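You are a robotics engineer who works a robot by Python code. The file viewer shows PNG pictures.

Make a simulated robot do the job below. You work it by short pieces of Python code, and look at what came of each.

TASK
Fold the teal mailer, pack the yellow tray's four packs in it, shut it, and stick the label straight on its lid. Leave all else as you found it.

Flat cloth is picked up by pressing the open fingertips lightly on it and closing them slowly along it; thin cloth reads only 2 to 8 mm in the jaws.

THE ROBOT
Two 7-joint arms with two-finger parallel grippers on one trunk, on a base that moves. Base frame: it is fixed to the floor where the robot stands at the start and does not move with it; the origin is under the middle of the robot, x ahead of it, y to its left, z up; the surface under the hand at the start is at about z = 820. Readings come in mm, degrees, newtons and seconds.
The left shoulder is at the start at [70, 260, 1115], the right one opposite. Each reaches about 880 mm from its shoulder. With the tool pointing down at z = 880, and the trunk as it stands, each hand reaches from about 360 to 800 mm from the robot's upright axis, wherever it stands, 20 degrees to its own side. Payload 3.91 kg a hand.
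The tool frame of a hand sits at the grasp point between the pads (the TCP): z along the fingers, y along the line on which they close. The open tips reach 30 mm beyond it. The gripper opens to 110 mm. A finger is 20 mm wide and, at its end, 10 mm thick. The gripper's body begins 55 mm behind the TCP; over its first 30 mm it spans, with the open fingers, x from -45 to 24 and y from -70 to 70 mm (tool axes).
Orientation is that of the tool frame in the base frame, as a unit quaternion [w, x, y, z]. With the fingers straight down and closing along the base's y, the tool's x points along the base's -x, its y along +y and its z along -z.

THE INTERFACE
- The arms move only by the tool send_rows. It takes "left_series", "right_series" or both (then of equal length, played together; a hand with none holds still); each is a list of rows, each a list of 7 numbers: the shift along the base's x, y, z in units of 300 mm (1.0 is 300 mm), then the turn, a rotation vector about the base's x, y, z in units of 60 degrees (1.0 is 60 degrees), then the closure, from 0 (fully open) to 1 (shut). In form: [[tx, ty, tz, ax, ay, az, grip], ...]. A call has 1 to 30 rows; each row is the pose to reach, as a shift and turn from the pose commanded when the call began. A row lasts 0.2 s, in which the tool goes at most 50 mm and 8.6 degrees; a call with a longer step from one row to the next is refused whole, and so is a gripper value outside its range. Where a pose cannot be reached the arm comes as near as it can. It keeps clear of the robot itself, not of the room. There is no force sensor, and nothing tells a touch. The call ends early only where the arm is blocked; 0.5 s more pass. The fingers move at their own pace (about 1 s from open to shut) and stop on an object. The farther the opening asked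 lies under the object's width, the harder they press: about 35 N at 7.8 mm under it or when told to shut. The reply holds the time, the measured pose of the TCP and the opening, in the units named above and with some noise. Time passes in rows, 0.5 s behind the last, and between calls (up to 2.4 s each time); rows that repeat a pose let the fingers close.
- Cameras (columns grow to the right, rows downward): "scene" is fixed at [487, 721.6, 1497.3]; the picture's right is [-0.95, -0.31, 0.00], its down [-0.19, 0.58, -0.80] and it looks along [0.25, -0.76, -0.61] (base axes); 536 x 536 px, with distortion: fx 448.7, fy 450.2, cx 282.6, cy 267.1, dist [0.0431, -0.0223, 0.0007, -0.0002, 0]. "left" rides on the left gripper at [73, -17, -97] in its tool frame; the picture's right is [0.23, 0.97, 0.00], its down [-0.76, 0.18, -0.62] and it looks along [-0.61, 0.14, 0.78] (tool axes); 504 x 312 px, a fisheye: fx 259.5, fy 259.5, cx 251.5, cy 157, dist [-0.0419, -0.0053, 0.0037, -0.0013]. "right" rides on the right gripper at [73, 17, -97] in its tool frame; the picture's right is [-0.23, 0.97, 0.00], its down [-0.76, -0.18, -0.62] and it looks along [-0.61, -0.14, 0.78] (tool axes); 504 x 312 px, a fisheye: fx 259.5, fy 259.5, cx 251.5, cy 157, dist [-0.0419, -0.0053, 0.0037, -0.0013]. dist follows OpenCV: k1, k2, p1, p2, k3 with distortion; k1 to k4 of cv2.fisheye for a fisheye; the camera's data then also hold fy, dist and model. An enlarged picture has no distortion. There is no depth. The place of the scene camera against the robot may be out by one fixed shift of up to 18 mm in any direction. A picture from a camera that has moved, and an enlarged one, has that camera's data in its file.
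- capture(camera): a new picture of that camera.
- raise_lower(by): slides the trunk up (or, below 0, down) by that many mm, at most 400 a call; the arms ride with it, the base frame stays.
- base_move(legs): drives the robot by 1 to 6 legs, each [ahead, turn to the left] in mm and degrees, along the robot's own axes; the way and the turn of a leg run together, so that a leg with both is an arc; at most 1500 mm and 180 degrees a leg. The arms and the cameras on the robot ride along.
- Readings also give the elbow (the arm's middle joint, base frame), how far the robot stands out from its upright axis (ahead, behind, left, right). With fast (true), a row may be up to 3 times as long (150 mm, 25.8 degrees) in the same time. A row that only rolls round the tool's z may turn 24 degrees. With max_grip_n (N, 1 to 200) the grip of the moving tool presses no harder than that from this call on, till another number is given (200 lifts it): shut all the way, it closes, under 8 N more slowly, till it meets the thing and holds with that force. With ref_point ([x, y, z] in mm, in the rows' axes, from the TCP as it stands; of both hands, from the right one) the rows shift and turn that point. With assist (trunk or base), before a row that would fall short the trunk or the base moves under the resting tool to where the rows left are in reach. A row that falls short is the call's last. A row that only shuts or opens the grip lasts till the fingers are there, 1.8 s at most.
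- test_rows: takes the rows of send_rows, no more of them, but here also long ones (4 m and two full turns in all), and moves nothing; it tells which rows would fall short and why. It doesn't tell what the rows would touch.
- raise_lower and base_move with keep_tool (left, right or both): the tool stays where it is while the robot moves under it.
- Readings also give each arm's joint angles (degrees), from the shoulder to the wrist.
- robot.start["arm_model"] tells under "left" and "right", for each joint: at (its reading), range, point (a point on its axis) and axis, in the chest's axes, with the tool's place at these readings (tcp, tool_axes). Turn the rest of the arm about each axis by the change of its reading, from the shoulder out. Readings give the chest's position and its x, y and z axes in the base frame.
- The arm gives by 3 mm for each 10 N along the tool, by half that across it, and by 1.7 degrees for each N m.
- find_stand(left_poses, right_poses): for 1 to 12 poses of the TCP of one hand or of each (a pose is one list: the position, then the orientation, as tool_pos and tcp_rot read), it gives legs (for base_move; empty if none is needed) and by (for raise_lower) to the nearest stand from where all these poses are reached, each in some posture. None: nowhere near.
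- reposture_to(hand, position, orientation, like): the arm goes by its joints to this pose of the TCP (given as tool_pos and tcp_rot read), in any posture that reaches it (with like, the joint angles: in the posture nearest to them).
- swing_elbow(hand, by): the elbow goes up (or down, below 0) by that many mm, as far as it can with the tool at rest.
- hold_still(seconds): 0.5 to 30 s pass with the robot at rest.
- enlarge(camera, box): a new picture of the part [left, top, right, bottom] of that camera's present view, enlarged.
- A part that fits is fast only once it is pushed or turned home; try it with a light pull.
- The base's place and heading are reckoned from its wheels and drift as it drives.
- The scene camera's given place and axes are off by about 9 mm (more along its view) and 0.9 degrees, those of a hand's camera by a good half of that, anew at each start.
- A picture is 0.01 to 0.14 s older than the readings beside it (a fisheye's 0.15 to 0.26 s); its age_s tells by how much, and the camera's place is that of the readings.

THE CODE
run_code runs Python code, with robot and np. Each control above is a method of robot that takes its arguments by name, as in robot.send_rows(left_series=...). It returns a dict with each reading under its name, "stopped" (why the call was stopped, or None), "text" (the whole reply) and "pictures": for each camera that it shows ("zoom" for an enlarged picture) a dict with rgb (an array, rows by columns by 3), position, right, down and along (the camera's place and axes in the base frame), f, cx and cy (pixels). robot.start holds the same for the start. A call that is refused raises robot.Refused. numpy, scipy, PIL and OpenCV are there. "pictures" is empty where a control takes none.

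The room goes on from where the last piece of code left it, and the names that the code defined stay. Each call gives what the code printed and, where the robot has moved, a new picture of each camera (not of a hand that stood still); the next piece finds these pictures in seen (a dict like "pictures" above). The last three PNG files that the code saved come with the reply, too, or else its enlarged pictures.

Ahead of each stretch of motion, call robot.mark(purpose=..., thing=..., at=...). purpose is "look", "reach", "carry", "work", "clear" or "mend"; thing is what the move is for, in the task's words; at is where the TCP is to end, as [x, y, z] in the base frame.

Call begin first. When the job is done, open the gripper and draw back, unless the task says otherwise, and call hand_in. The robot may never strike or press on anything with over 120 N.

Request:
begin()

```text
The code runs in /workdir/runs/start0.
clock: 0.0
left_tool_pos: [316.0, -16.1, 1046.0]
left_tcp_rot: [0.0, -0.001, 1.0, 0.0]
left_width: 110.2
left_joint angles: [128.8, -0.7, -87.3, 121.0, -69.2, 33.5, -141.0]
left_elbow: [366.9, 224.8, 1352.7]
right_tool_pos: [343.4, -531.6, 1010.8]
right_tcp_rot: [0.0, -0.001, 1.0, 0.0]
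right_width: 110.1
right_joint angles: [-1.6, 123.7, 0.0, 119.6, -70.3, 27.9, 125.1]
right_elbow: [106.7, -574.9, 1323.5]
trunk travel left (down, up): [-625.0, 315.0]
robot x, y, heading: [-1.1, -2.1, -0.1]
stands out: [447.0, 284.0, 323.0, 657.0]
chest position: [0.6, 0.3, 1115.1]
chest axes: [[1.0, 0.0, -0.0001], [0.0, 1.0, 0.0002], [0.0001, -0.0002, 1.0]]
at 0 s; pictures: scene, right, left
```

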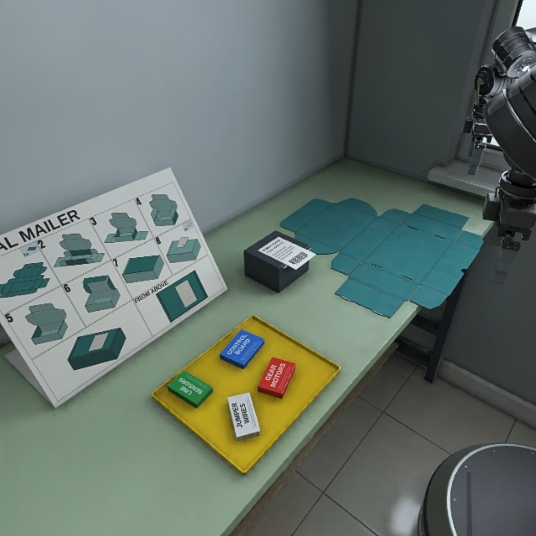

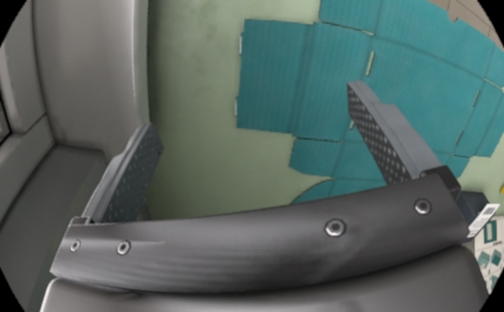

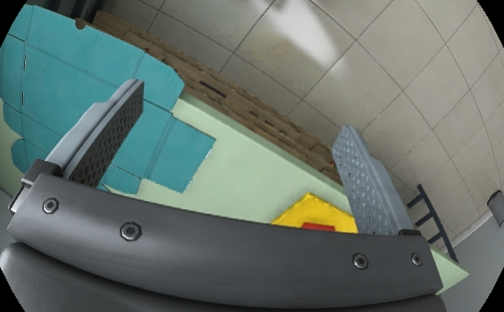

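```python
import json
from PIL import Image
print(robot.start.keys())
for k,v in robot.start['pictures'].items():
    print(k,{a:(b if a!='rgb' else b.shape) for a,b in v.items()})
print(json.dumps(robot.start['arm_model'],default=str))
a=robot.enlarge(camera='scene',box=[0,160,130,290])
b=robot.enlarge(camera='scene',box=[100,160,230,290])
c=robot.enlarge(camera='scene',box=[0,270,140,410])
print(a['pictures']['zoom']['rgb'].shape)
print(a['text'])
```

```text
dict_keys(['stopped', 'text', 'clock', 'left_tool_pos', 'left_tcp_rot', 'left_width', 'left_joint angles', 'left_elbow', 'right_tool_pos', 'right_tcp_rot', 'right_width', 'right_joint angles', 'right_elbow', 'trunk travel left (down, up)', 'robot x, y, heading', 'stands out', 'chest position', 'chest axes', 'pictures', 'arm_model'])
scene {'position': array([ 487. ,  721.6, 1497.3]), 'right': array([-0.9501, -0.3121,  0.    ]), 'down': array([-0.1891,  0.5757, -0.7955]), 'along': array([ 0.2483, -0.7558, -0.6059]), 'f': 448.7, 'cx': 282.6, 'cy': 267.1, 'fy': 450.2, 'dist': array([ 0.0431, -0.0223,  0.0007, -0.0002,  0.    ]), 'model': 'radial', 'age_s': 0.079, 'rgb': (536, 536, 3)}
right {'position': array([ 270. , -514.9, 1108.1]), 'right': array([ 0.2272,  0.9739, -0.0011]), 'down': array([ 0.7616, -0.177 ,  0.6234]), 'along': array([ 0.6068, -0.1426, -0.7819]), 'f': 259.5, 'cx': 251.5, 'cy': 157.0, 'fy': 259.5, 'dist': array([-0.0419, -0.0053,  0.0037, -0.0013]), 'model': 'fisheye', 'age_s': 0.204, 'rgb': (312, 504, 3)}
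left {'position': array([ 244. ,  -33.2, 1143.4]), 'right': array([-2.277e-01,  9.738e-01,  3.000e-04]), 'down': array([0.7616, 0.1779, 0.6232]), 'along': array([ 0.6068,  0.1421, -0.782 ]), 'f': 259.5, 'cx': 251.5, 'cy': 157.0, 'fy': 259.5, 'dist': array([-0.0419, -0.0053,  0.0037, -0.0013]), 'model': 'fisheye', 'age_s': 0.225, 'rgb': (312, 504, 3)}
{"left": {"at": [128.8, -0.67, -87.26, 120.96, -69.16, 33.54, -141.02], "range": [[-66.0, 170.0], [-23.0, 147.0], [-147.0, 147.0], [2.0, 144.0], [-84.0, 84.0], [-115.0, 115.0], [-172.0, 172.0]], "point": [[69.9, 188.1, 0.0], [69.9, 260.4, 0.0], [158.3, 259.1, 71.1], [363.5, 225.1, 238.1], [282.8, 11.5, 186.4], [316.2, -15.5, 121.8], [316.2, -15.5, 66.8]], "axis": [[0.0, -1.0, 0.0002], [-0.6266, 0.0002, 0.7793], [-0.7793, 0.0115, -0.6266], [0.6255, -0.048, -0.7788], [-0.6482, 0.5236, -0.5529], [0.6285, 0.7778, -0.0001], [-0.0002, 0.0003, 1.0]], "slides": [false, false, false, false, false, false, false], "tcp": [316.2, -15.5, -68.2], "tool_axes": [[-1.0, -0.0008, -0.0002], [-0.0008, 1.0, -0.0003], [0.0002, -0.0003, -1.0]]}, "right": {"at": [-1.59, 123.72, 0.03, 119.64, -70.28, 27.94, 125.1], "range": [[-66.0, 170.0], [-23.0, 147.0], [-147.0, 147.0], [2.0, 144.0], [-84.0, 84.0], [-115.0, 115.0], [-172.0, 172.0]], "point": [[69.9, -187.5, 0.1], [69.9, -259.9, 0.1], [71.6, -354.3, 63.2], [106.7, -574.6, 209.4], [322.3, -501.5, 154.7], [343.2, -531.2, 86.2], [343.2, -531.3, 31.2]], "axis": [[0.0, -1.0, 0.0002], [-0.9996, 0.0, 0.0276], [0.0153, -0.8316, 0.5551], [0.0225, 0.5553, 0.8313], [0.5077, -0.7227, 0.469], [0.8183, 0.5748, -0.0001], [0.0002, -0.0005, -1.0]], "slides": [false, false, false, false, false, false, false], "tcp": [343.2, -531.3, -103.8], "tool_axes": [[-1.0, 0.0003, -0.0002], [0.0003, 1.0, -0.0005], [0.0002, -0.0005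, -1.0]]}}
(536, 536, 3)
4.16 times; it has an f, cx and cy of its own
at 0 s; pictures: 002_zoom.png, 003_zoom.png, 004_zoom.png
```

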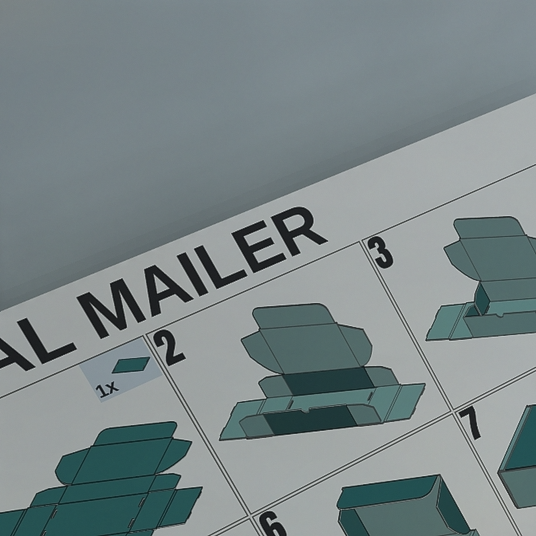

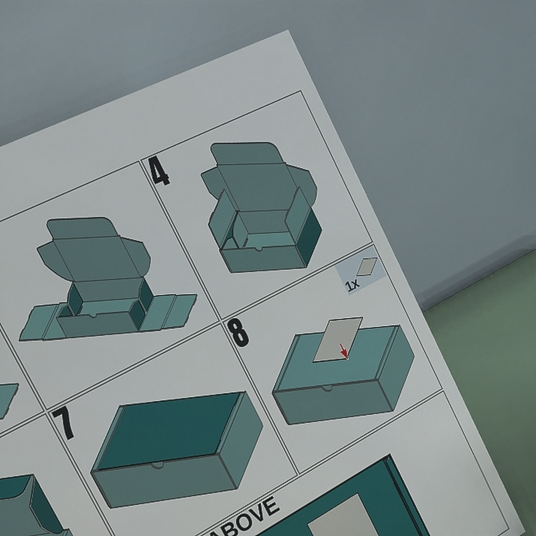

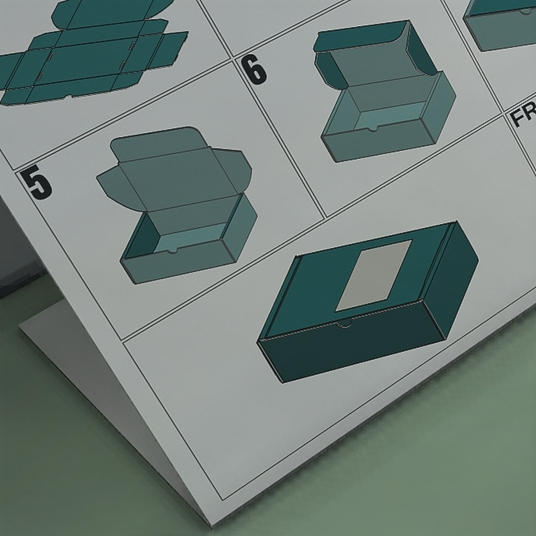

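```python
def zoom(cam,box):
    return robot.enlarge(camera=cam,box=box)['pictures']['zoom']
def tile(ims,name,cols=2):
    h=max(i.shape[0] for i in ims); w=max(i.shape[1] for i in ims)
    rows=(len(ims)+cols-1)//cols
    T=np.zeros((rows*h,cols*w,3),np.uint8)
    for k,i in enumerate(ims):
        T[(k//cols)*h:(k//cols)*h+i.shape[0],(k%cols)*w:(k%cols)*w+i.shape[1]]=i
    Image.fromarray(T).save(name)
def bright(i,g=0.7):
    return (255*(i/255.)**g).astype(np.uint8)
boxes=[[0,245,60,305],[50,222,110,282],[95,200,150,255],[135,182,190,237],[20,295,80,355],[72,262,132,322],[115,238,170,293],[155,222,210,277]]
ims=[bright(zoom('scene',b)['rgb']) for b in boxes]
tile(ims[:4],'i1.png');tile(ims[4:],'i2.png')
tile([bright(zoom('scene',b)['rgb']) for b in ([135,255,225,345],[55,310,135,390])],'i3.png')
```

```text
at 0 s; pictures: i1.png, i2.png, i3.png
```

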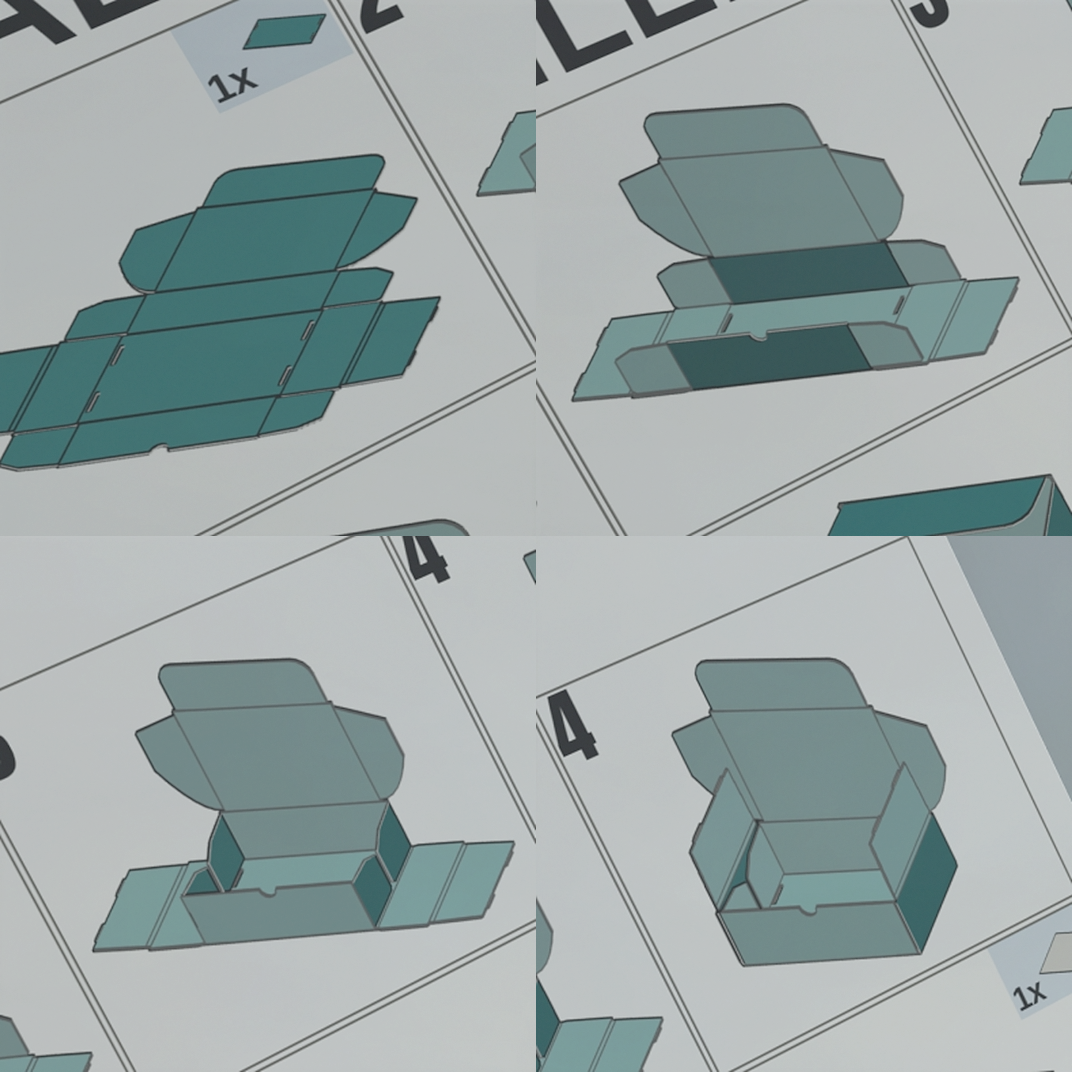

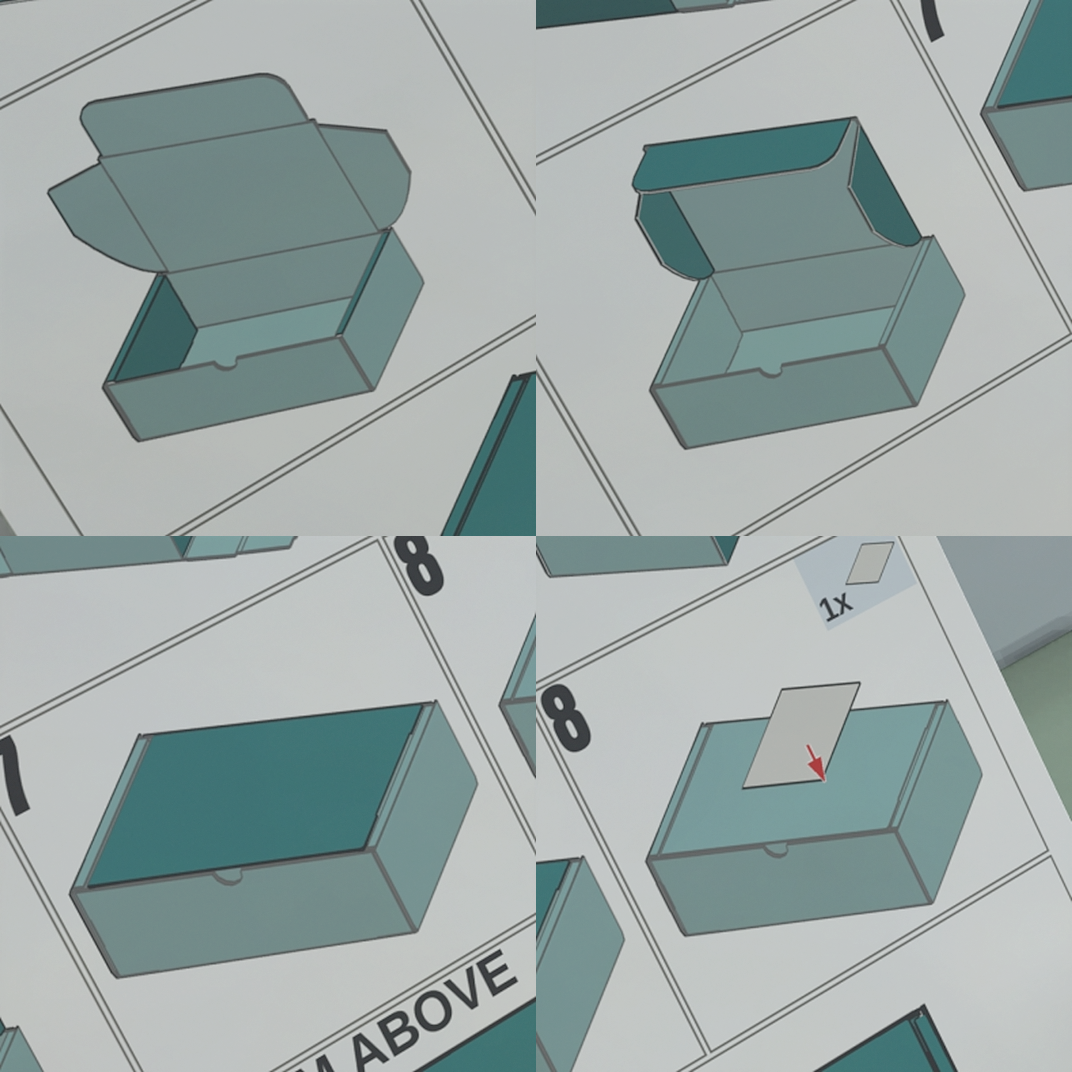

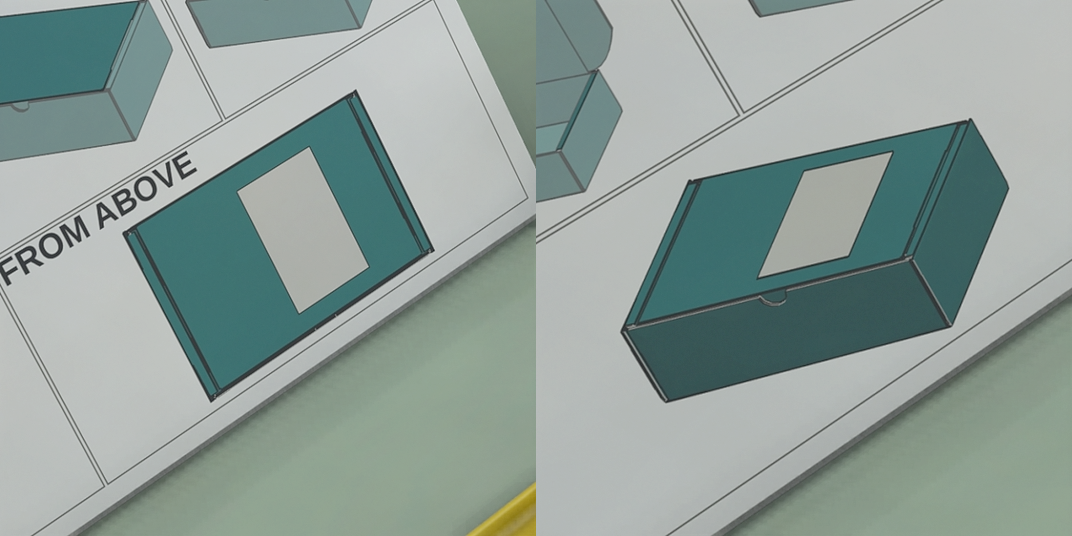

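```python
Z={}
Z['blank']=zoom('scene',[270,150,500,380])
Z['b1']=zoom('scene',[270,170,390,290])
Z['b2']=zoom('scene',[375,185,495,305])
Z['b3']=zoom('scene',[325,220,445,340])
Z['disp']=zoom('scene',[235,215,325,305])
Z['tray']=zoom('scene',[145,295,350,500])
tile([bright(Z[k]['rgb']) for k in ('blank','b1','b2','b3')],'i1.png')
tile([bright(Z[k]['rgb']) for k in ('disp','tray')],'i2.png')
print({a:b for a,b in Z['b1'].items() if a!='rgb'})
```

```text
{'position': array([ 487. ,  721.6, 1497.3]), 'right': array([-0.9501, -0.3121,  0.    ]), 'down': array([-0.1891,  0.5757, -0.7955]), 'along': array([ 0.2483, -0.7558, -0.6059]), 'f': 2007.8, 'cx': 56.5, 'cy': 432.8, 'age_s': 0.079}
at 0 s; pictures: i1.png, i2.png
```

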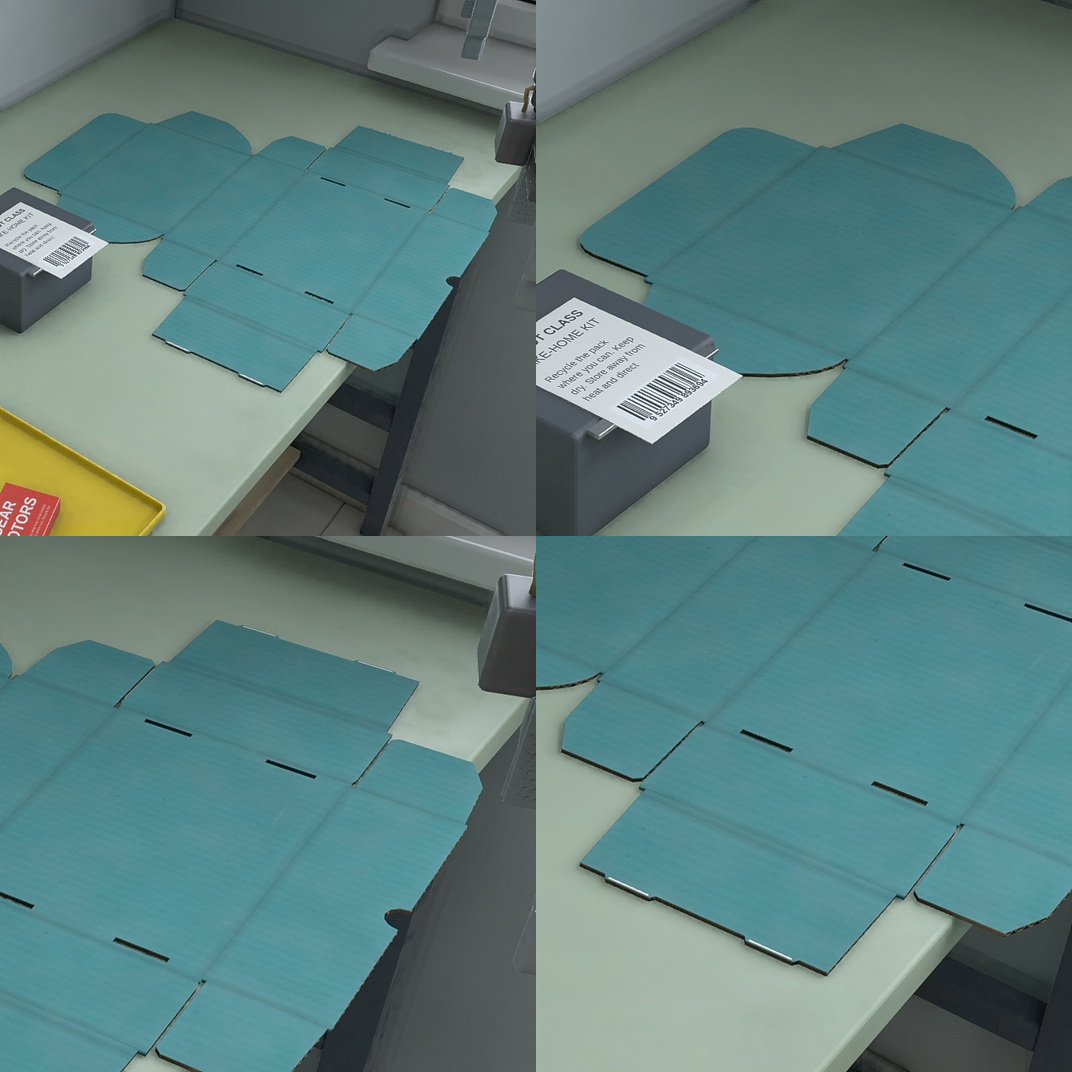

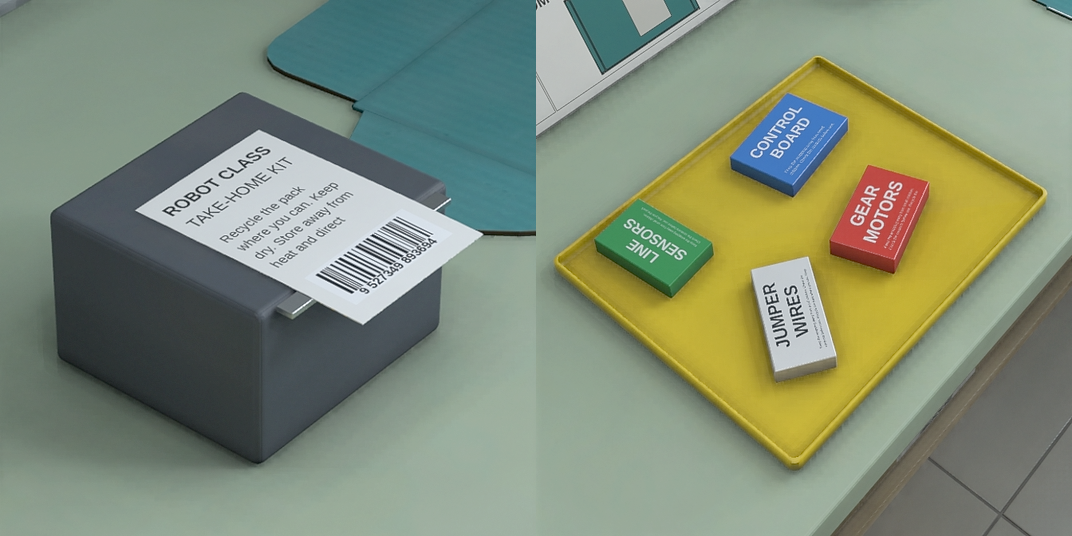

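```python
import cv2
from scipy.spatial.transform import Rotation as Rot
from PIL import ImageDraw
def proj(p,P):
    P=np.asarray(P,float); d=P-p['position']
    x=d@p['right']; y=d@p['down']; z=d@p['along']
    m=p.get('model'); fy=p.get('fy',p['f'])
    if m=='fisheye':
        r=np.hypot(x,y)+1e-9; th=np.arctan2(r,z); k=p['dist']
        td=th*(1+k[0]*th**2+k[1]*th**4+k[2]*th**6+k[3]*th**8)
        u=x/r*td; v=y/r*td
        bad=th>1.45
        u=np.where(bad,1e3,u)
    else:
        u=x/z; v=y/z
        if m=='radial':
            k=p['dist']; r2=u*u+v*v; s=1+k[0]*r2+k[1]*r2**2+k[4]*r2**3
            bad=r2>1.5
            u,v=u*s+2*k[2]*u*v+k[3]*(r2+2*u*u), v*s+k[2]*(r2+2*v*v)+2*k[3]*u*v
            u=np.where(bad,1e3,u)
        u=np.where(z<=0,1e3,u)
    return np.stack([p['f']*u+p['cx'],fy*v+p['cy']],-1)
def ray(p,uv):
    m=p.get('model'); fy=p.get('fy',p['f'])
    u=(uv[0]-p['cx'])/p['f']; v=(uv[1]-p['cy'])/fy
    if m=='fisheye':
        td=np.hypot(u,v)+1e-12; th=td; k=p['dist']
        for i in range(20): th=td/(1+k[0]*th**2+k[1]*th**4+k[2]*th**6+k[3]*th**8)
        d=np.array([u/td*np.sin(th),v/td*np.sin(th),np.cos(th)])
    elif m=='radial':
        K=np.array([[p['f'],0,p['cx']],[0,fy,p['cy']],[0,0,1]])
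        q=cv2.undistortPoints(np.array([[uv]],float),K,np.array(p['dist']))[0,0]
        d=np.array([q[0],q[1],1])
    else: d=np.array([u,v,1.])
    d=d[0]*p['right']+d[1]*p['down']+d[2]*p['along']
    return d/np.linalg.norm(d)
def onz(p,uv,z):
    d=ray(p,uv); return p['position']+d*(z-p['position'][2])/d[2]
def tri(obs):
    A=np.zeros((3,3));b=np.zeros(3)
    for p,uv in obs:
        d=ray(p,uv);M=np.eye(3)-np.outer(d,d);A+=M;b+=M@p['position']
    X=np.linalg.solve(A,b)
    return X,[round(float(np.linalg.norm(np.cross(X-p['position'],ray(p,uv)))),1) for p,uv in obs]
def rect(p,z,xr,yr,s=1.0,grid=50):
    # top view: picture up = +x, picture left = +y
    xs=np.arange(xr[1],xr[0],-1/s); ys=np.arange(yr[1],yr[0],-1/s)
    X,Y=np.meshgrid(xs,ys,indexing='ij')
    uv=proj(p,np.stack([X,Y,np.full_like(X,z)],-1)).astype(np.float32)
    im=cv2.remap(p['rgb'],uv[...,0],uv[...,1],cv2.INTER_CUBIC)
    if grid:
        I=Image.fromarray(im);D=ImageDraw.Draw(I)
        for x in range(int(np.ceil(xr[0]/grid)*grid),int(xr[1]),grid):
            r=(xr[1]-x)*s; D.text((2,r-5),str(x),fill=(255,255,0))
            for y in range(int(np.ceil(yr[0]/grid)*grid),int(yr[1]),grid):
                c=(yr[1]-y)*s; D.line([c-3,r,c+3,r],fill=(255,0,0));D.line([c,r-3,c,r+3],fill=(255,0,0))
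        for y in range(int(np.ceil(yr[0]/grid)*grid),int(yr[1]),grid):
            D.text(((yr[1]-y)*s-10,2),str(y),fill=(255,255,0))
        im=np.array(I)
    return im
P0=robot.start['pictures']
Image.fromarray(rect(P0['scene'],820,(150,1150),(-850,650),0.8,100)).save('i1.png')
tile([rect(P0[k],820,(250,950),(-750,50),0.9,100) for k in ('left','right')]+[rect(Z['blank'],820,(250,950),(-750,50),0.9,100)],'i2.png')
```

```text
at 0 s; pictures: i1.png, i2.png
```

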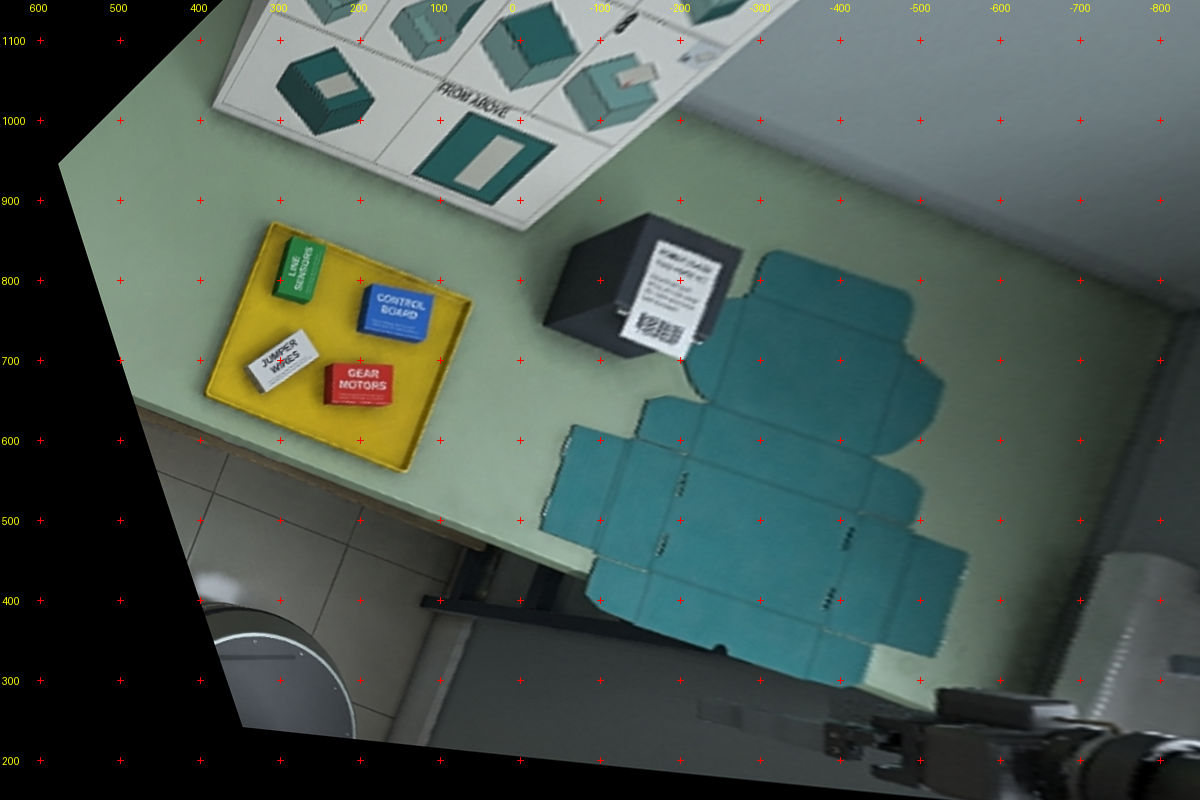

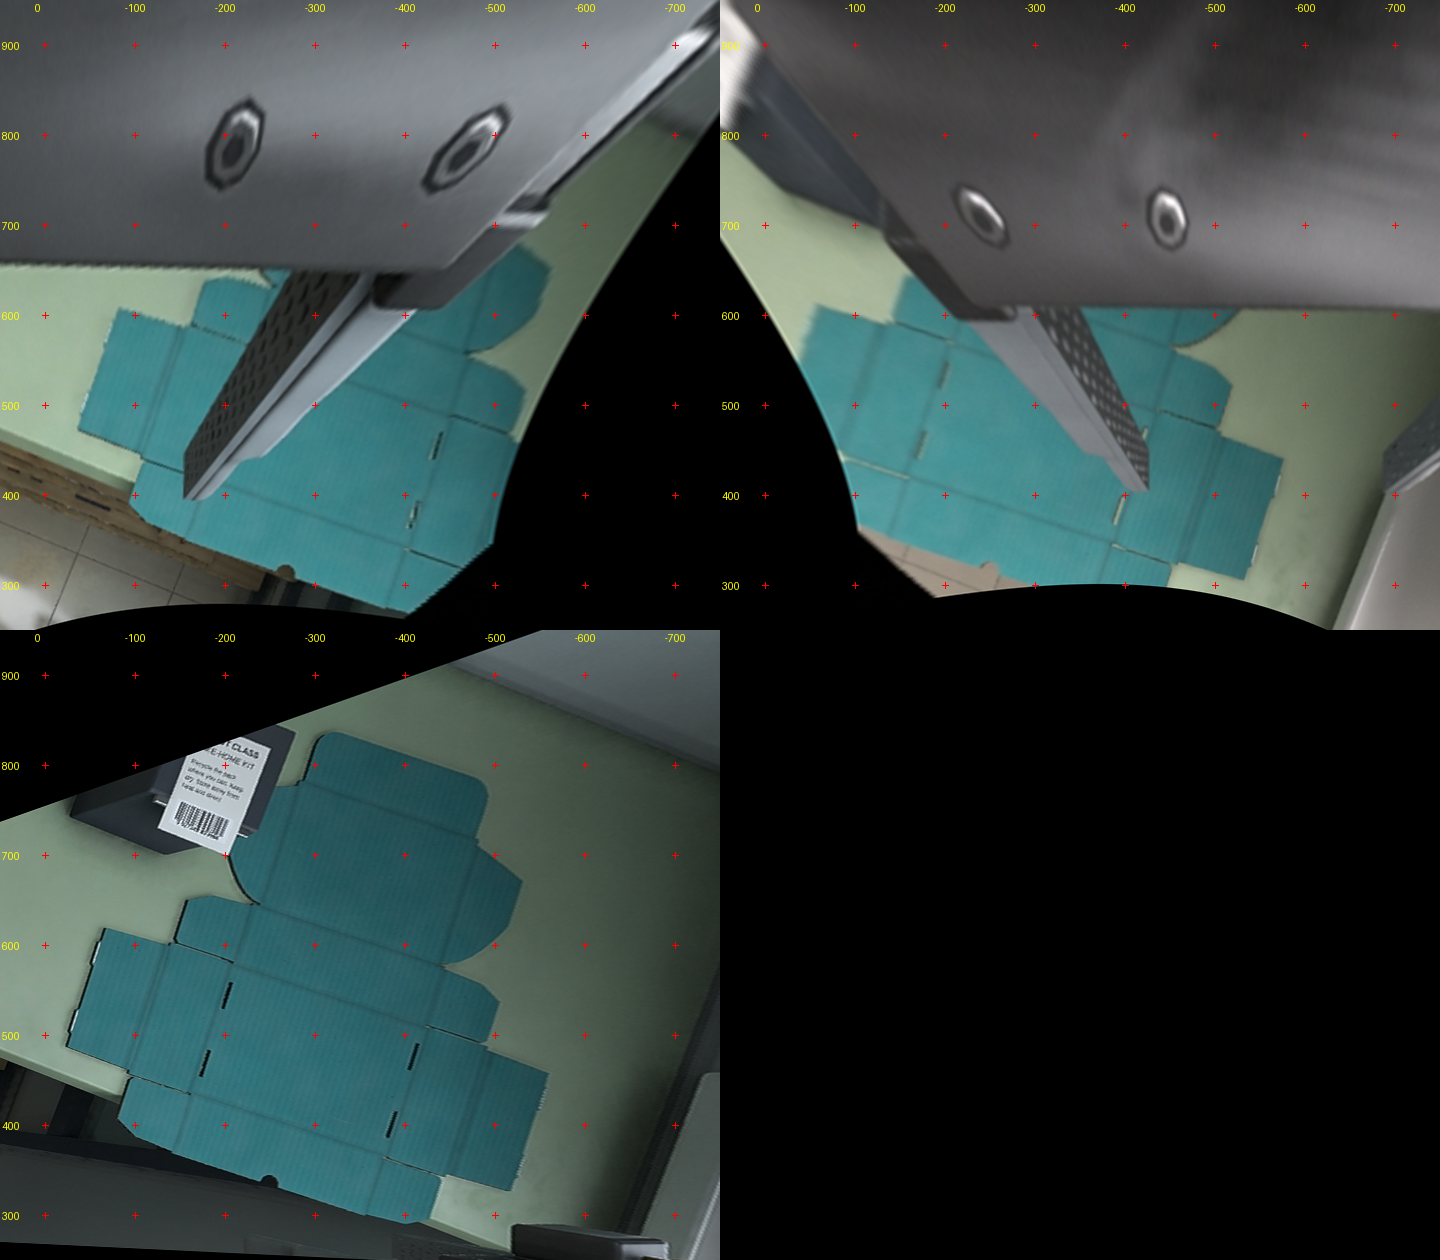

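```python
Z['r1']=zoom('right',[220,0,400,180])
Z['r2']=zoom('right',[360,0,504,190])
Z['l1']=zoom('left',[0,0,130,160])
Z['l2']=zoom('left',[90,60,240,210])
for k in ('r1','r2','l1','l2'): print(k,Z[k]['rgb'].shape,{a:b for a,b in Z[k].items() if a!='rgb'})
tile([Z[k]['rgb'] for k in ('r1','r2','l1','l2')],'i1.png')
```

```text
r1 (504, 504, 3) {'position': array([ 270. , -514.9, 1108.1]), 'right': array([ 0.2272,  0.9739, -0.0011]), 'down': array([ 0.7616, -0.177 ,  0.6234]), 'along': array([ 0.6068, -0.1426, -0.7819]), 'f': 531.8, 'cx': 77.1, 'cy': 449.6, 'age_s': 0.204}
r2 (504, 504, 3) {'position': array([ 270. , -514.9, 1108.1]), 'right': array([ 0.2272,  0.9739, -0.0011]), 'down': array([ 0.7616, -0.177 ,  0.6234]), 'along': array([ 0.6068, -0.1426, -0.7819]), 'f': 213.5, 'cx': 45.9, 'cy': 457.7, 'age_s': 0.204}
l1 (504, 504, 3) {'position': array([ 244. ,  -33.2, 1143.4]), 'right': array([-2.277e-01,  9.738e-01,  3.000e-04]), 'down': array([0.7616, 0.1779, 0.6232]), 'along': array([ 0.6068,  0.1421, -0.782 ]), 'f': 232.9, 'cx': 499.3, 'cy': 499.3, 'age_s': 0.225}
l2 (504, 504, 3) {'position': array([ 244. ,  -33.2, 1143.4]), 'right': array([-2.277e-01,  9.738e-01,  3.000e-04]), 'down': array([0.7616, 0.1779, 0.6232]), 'along': array([ 0.6068,  0.1421, -0.782 ]), 'f': 676.7, 'cx': 534.0, 'cy': 329.0, 'age_s': 0.225}
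at 0 s; pictures: i1.png
```

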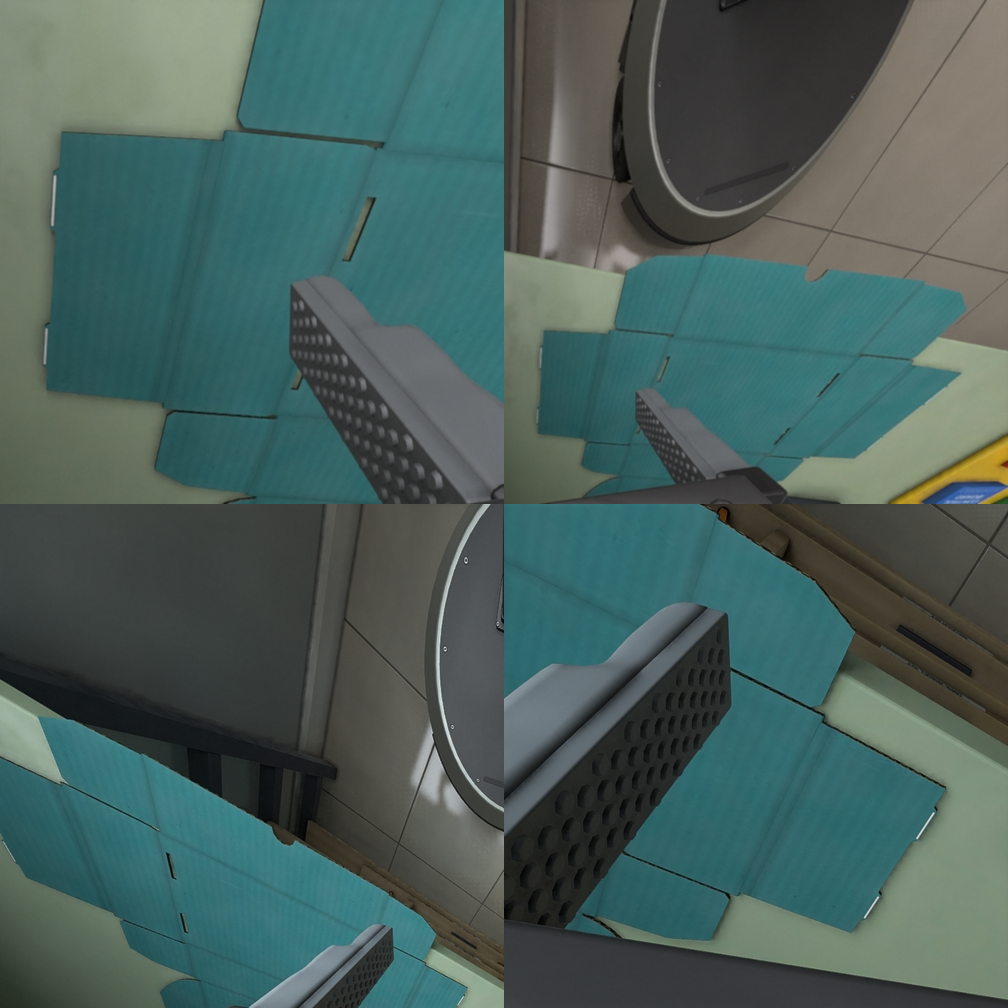

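```python
def cap(cam): return robot.capture(camera=cam)['pictures'][cam]
def zoomset(cam,box,step=80,ov=6):
    W,H=(536,536) if cam=='scene' else (504,312)
    out=[]
    nx=int(np.ceil((box[2]-box[0])/step)); ny=int(np.ceil((box[3]-box[1])/step))
    for i in range(nx):
        for j in range(ny):
            l=box[0]+i*step-ov;t=box[1]+j*step-ov
            b=[max(0,l),max(0,t),min(W,l+step+2*ov),min(H,t+step+2*ov)]
            try: out.append(zoom(cam,b))
            except Exception as e: print(b,e)
    return out
def mosaic_pts(ps,G):
    im=np.zeros(G.shape[:2]+(3,),np.uint8); best=np.full(G.shape[:2],0.)
    for p in ps:
        uv=proj(p,G).astype(np.float32);h,w=p['rgb'].shape[:2]
        m=np.minimum(np.minimum(uv[...,0],w-1-uv[...,0]),np.minimum(uv[...,1],h-1-uv[...,1]))
        r=cv2.remap(p['rgb'],uv[...,0],uv[...,1],cv2.INTER_LINEAR)
        k=m>best; im[k]=r[k]; best[k]=m[k]
    return im
def drawgrid(im,xr,yr,s,grid):
    I=Image.fromarray(im);D=ImageDraw.Draw(I)
    for x in range(int(np.ceil(xr[0]/grid)*grid),int(xr[1]),grid):
        r=(xr[1]-x)*s; D.text((2,r-5),str(x),fill=(255,255,0))
        for y in range(int(np.ceil(yr[0]/grid)*grid),int(yr[1]),grid):
            c=(yr[1]-y)*s; D.line([c-2,r,c+2,r],fill=(255,0,0));D.line([c,r-2,c,r+2],fill=(255,0,0))
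    for y in range(int(np.ceil(yr[0]/grid)*grid),int(yr[1]),grid):
        D.text(((yr[1]-y)*s-10,2),str(y),fill=(255,255,0))
    return np.array(I)
def top(ps,z,xr,yr,s=2,grid=50,o=(0,0),ang=0):
    xs=xr[1]-np.arange(int((xr[1]-xr[0])*s))/s; ys=yr[1]-np.arange(int((yr[1]-yr[0])*s))/s
    X,Y=np.meshgrid(xs,ys,indexing='ij');c,sn=np.cos(np.radians(ang)),np.sin(np.radians(ang))
    G=np.stack([o[0]+c*X-sn*Y,o[1]+sn*X+c*Y,np.full_like(X,z)],-1)
    im=mosaic_pts(ps,G)
    return drawgrid(im,xr,yr,s,grid) if grid else im
S0=zoomset('scene',[265,175,505,335])
R0=zoomset('right',[220,0,500,210],70)
L0=zoomset('left',[0,0,240,240],60)
for n,ps in (('i1',S0),('i2',R0),('i3',L0)):
    Image.fromarray(bright(top(ps,823,(-170,400),(-300,300),2,50,(470,-295),-17.5),0.8)).save(n+'.png')
```

```text
at 0 s; pictures: i1.png, i2.png, i3.png
```

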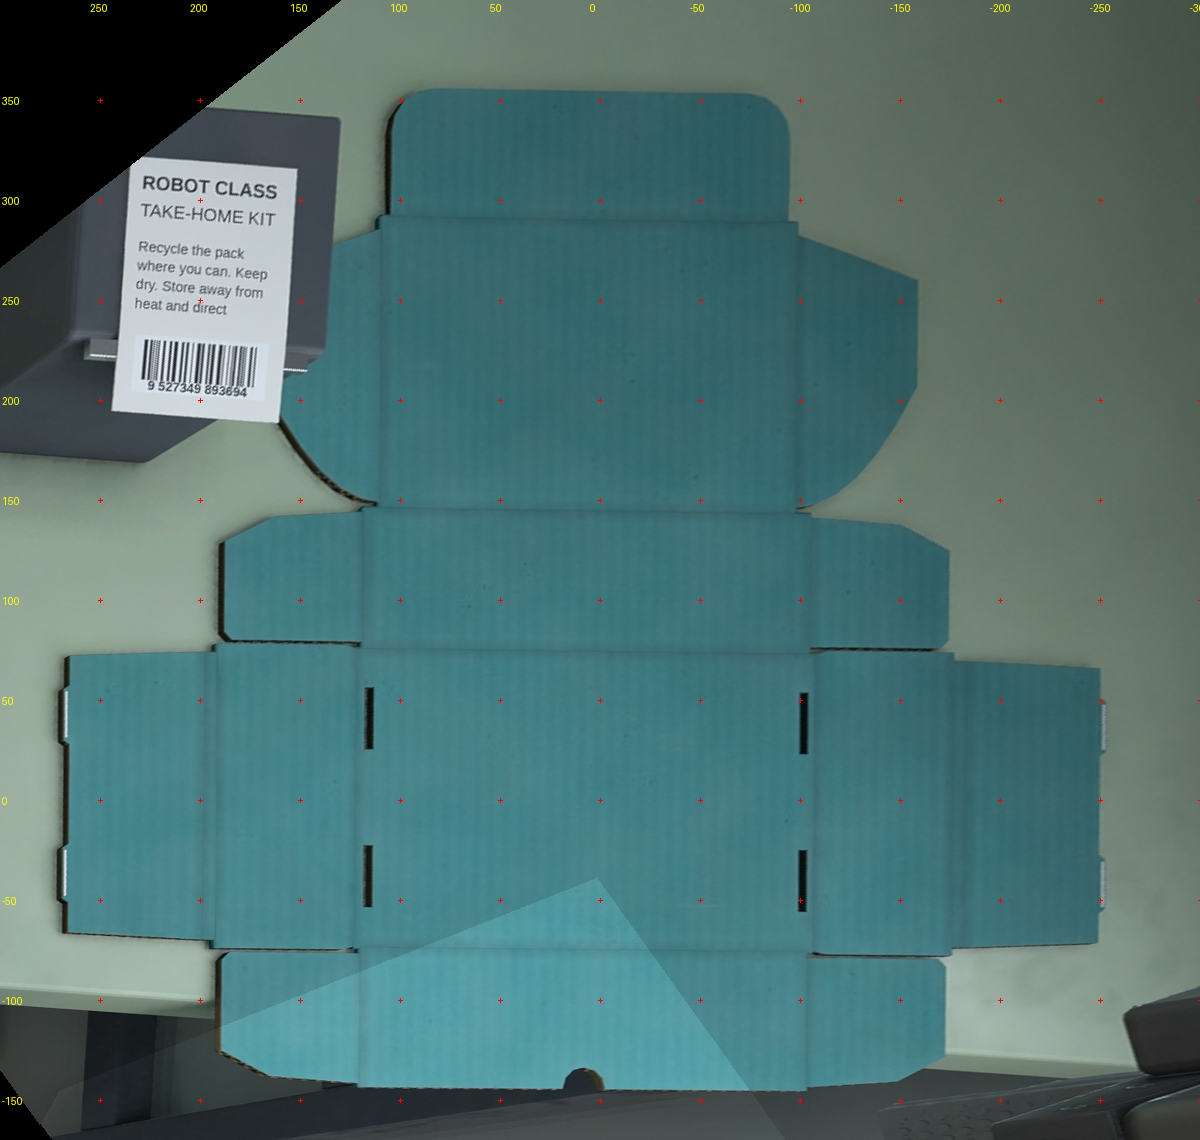

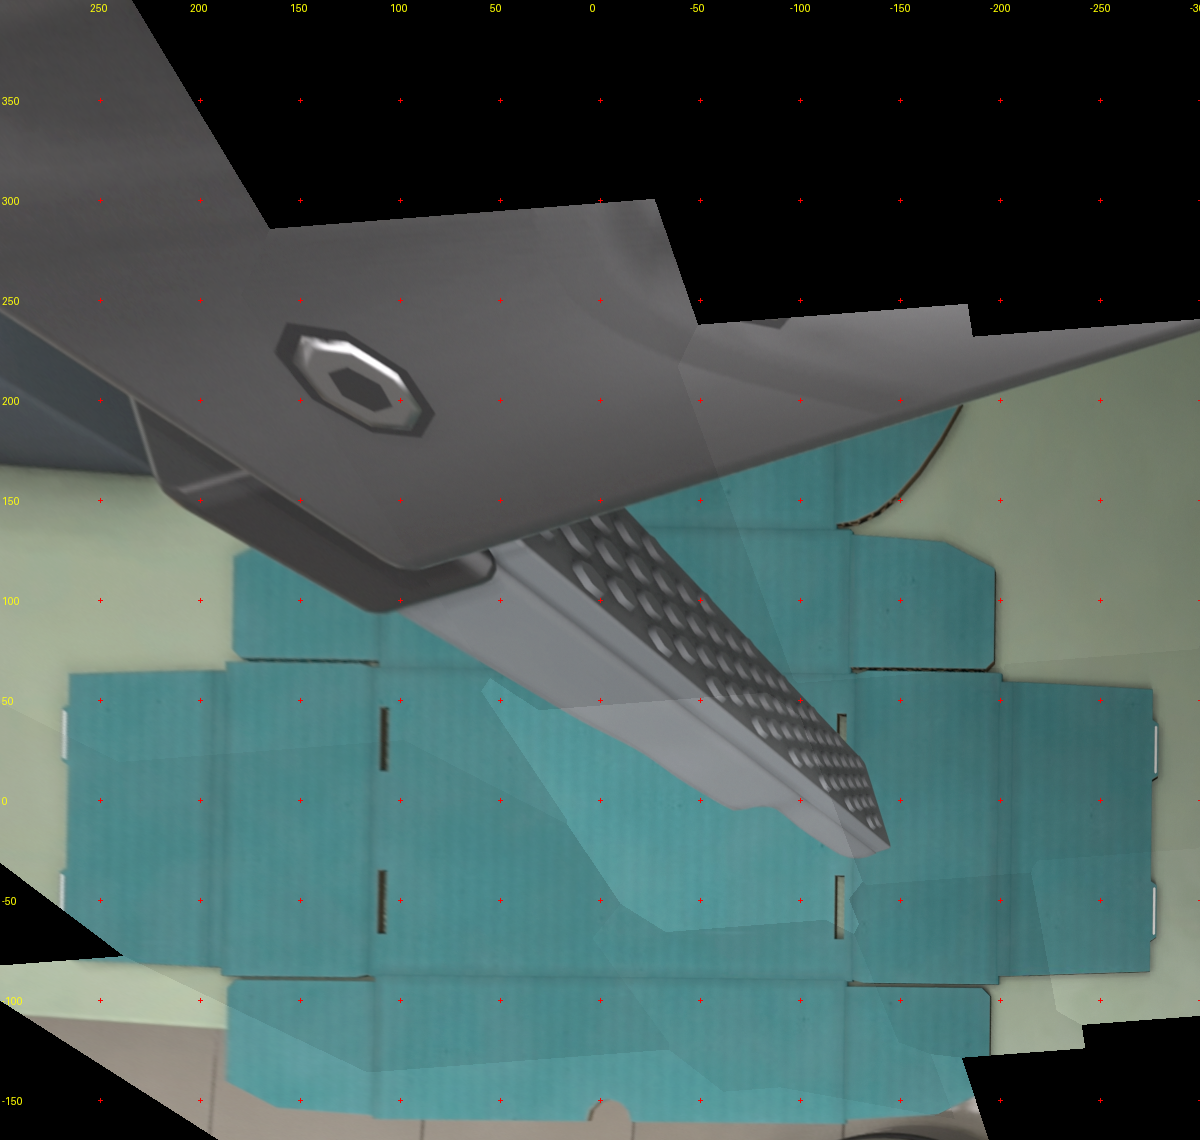

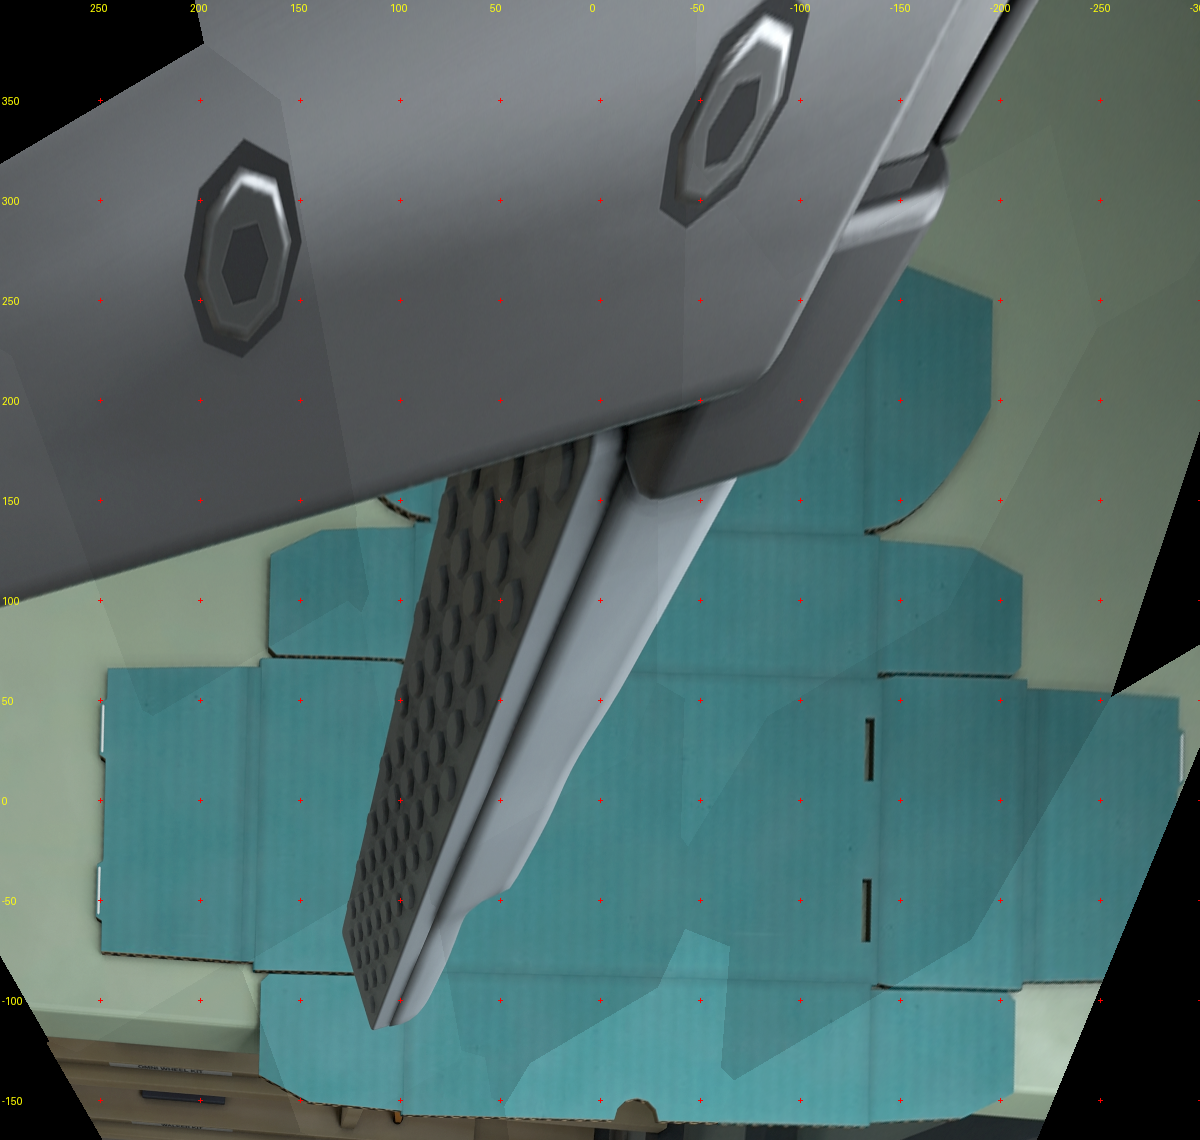

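```python
from scipy.optimize import least_squares
def m2w(px,z=823,xr=(-170,400),yr=(-300,300),s=2,o=(470,-295),ang=-17.5):
    X=xr[1]-px[1]/s;Y=yr[1]-px[0]/s;c,sn=np.cos(np.radians(ang)),np.sin(np.radians(ang))
    return np.array([o[0]+c*X-sn*Y,o[1]+sn*X+c*Y,z])
ob={'scene':dict(A=(67,932),B=(70,657),C=(1098,942),D=(1100,668),E=(949,550),F=(899,524),G=(802,881),H=(804,723),I=(368,876),J=(369,718),K=(584,1068),L=(224,541),M=(221,1051),N=(918,280)),
'right':dict(B=(70,674),C=(1150,971),D=(1152,689),E=(995,568),F=(946,542),G=(840,907),I=(382,902),J=(384,739),K=(610,1100),L=(234,558),M=(226,1080)),
'left':dict(A=(102,952),B=(108,669),D=(1178,698),E=(1022,575),F=(972,548),G=(866,910),H=(869,750),K=(636,1099),L=(271,555),M=(260,1075),N=(992,299))}
names=list(ob['scene']);cams=['scene','right','left']
def res(x,zs=8):
    r=[];zt=x[18];pts=x[19:].reshape(-1,2)
    for i,c in enumerate(cams):
        dp=x[6*i:6*i+3];dr=x[6*i+3:6*i+6];R=Rot.from_rotvec(np.radians(dr))
        r+=list(dp/(9 if c=='scene' else 3))+list(dr/(0.55 if c=='scene' else 0.3))
        for k,px in ob[c].items():
            d=R.apply(m2w(px)-P0[c]['position']);o=P0[c]['position']+dp
            q=o+d*(zt-o[2])/d[2]; r+=list((q[:2]-pts[names.index(k)])/0.6)
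    r.append((zt-823)/zs)
    return np.array(r)
x0=np.r_[np.zeros(18),823,np.array([m2w(ob['scene'][k])[:2] for k in names]).ravel()]
sol=least_squares(res,x0);np.set_printoptions(precision=2,suppress=True,linewidth=150)
print(sol.x[:18].reshape(3,6),sol.x[18],sol.cost)
C=np.linalg.inv(sol.jac.T@sol.jac);print('sd z',np.sqrt(C[18,18]),np.sqrt(np.diag(C))[19:23])
print(dict(zip(names,sol.x[19:].reshape(-1,2))))
tile([bright(zoom('scene',[400,0,536,260])['rgb']),bright(zoom('scene',[320,100,520,300])['rgb']),bright(zoom('right',[0,0,220,220])['rgb']),bright(zoom('right',[0,100,200,300])['rgb'])],'i1.png')
```

```text
[[-6.36 -2.2   0.59 -0.57  0.29 -0.53]
 [-1.28 -1.04  0.27 -0.35 -0.06 -0.22]
 [ 1.98  1.28 -1.07 -0.25 -0.01  0.41]] 828.1894826328703 9.574768461690892
sd z 2.7373206402394126 [2.6  2.5  3.1  2.53]
{'A': array([470.25, -33.07]), 'B': array([601.72, -76.84]), 'C': array([ 304.02, -534.32]), 'D': array([ 435.72, -577.79]), 'E': array([ 516.06, -521.92]), 'F': array([ 535.94, -502.13]), 'G': array([ 380.15, -398.86]), 'H': array([ 455.44, -423.92]), 'I': array([ 450.21, -187.43]), 'J': array([ 525.79, -212.33]), 'K': array([ 324.37, -263.18]), 'L': array([ 632.51, -169.56]), 'M': array([389.83, -89.32]), 'N': array([ 650.66, -548.26])}
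at 0 s; pictures: i1.png
```

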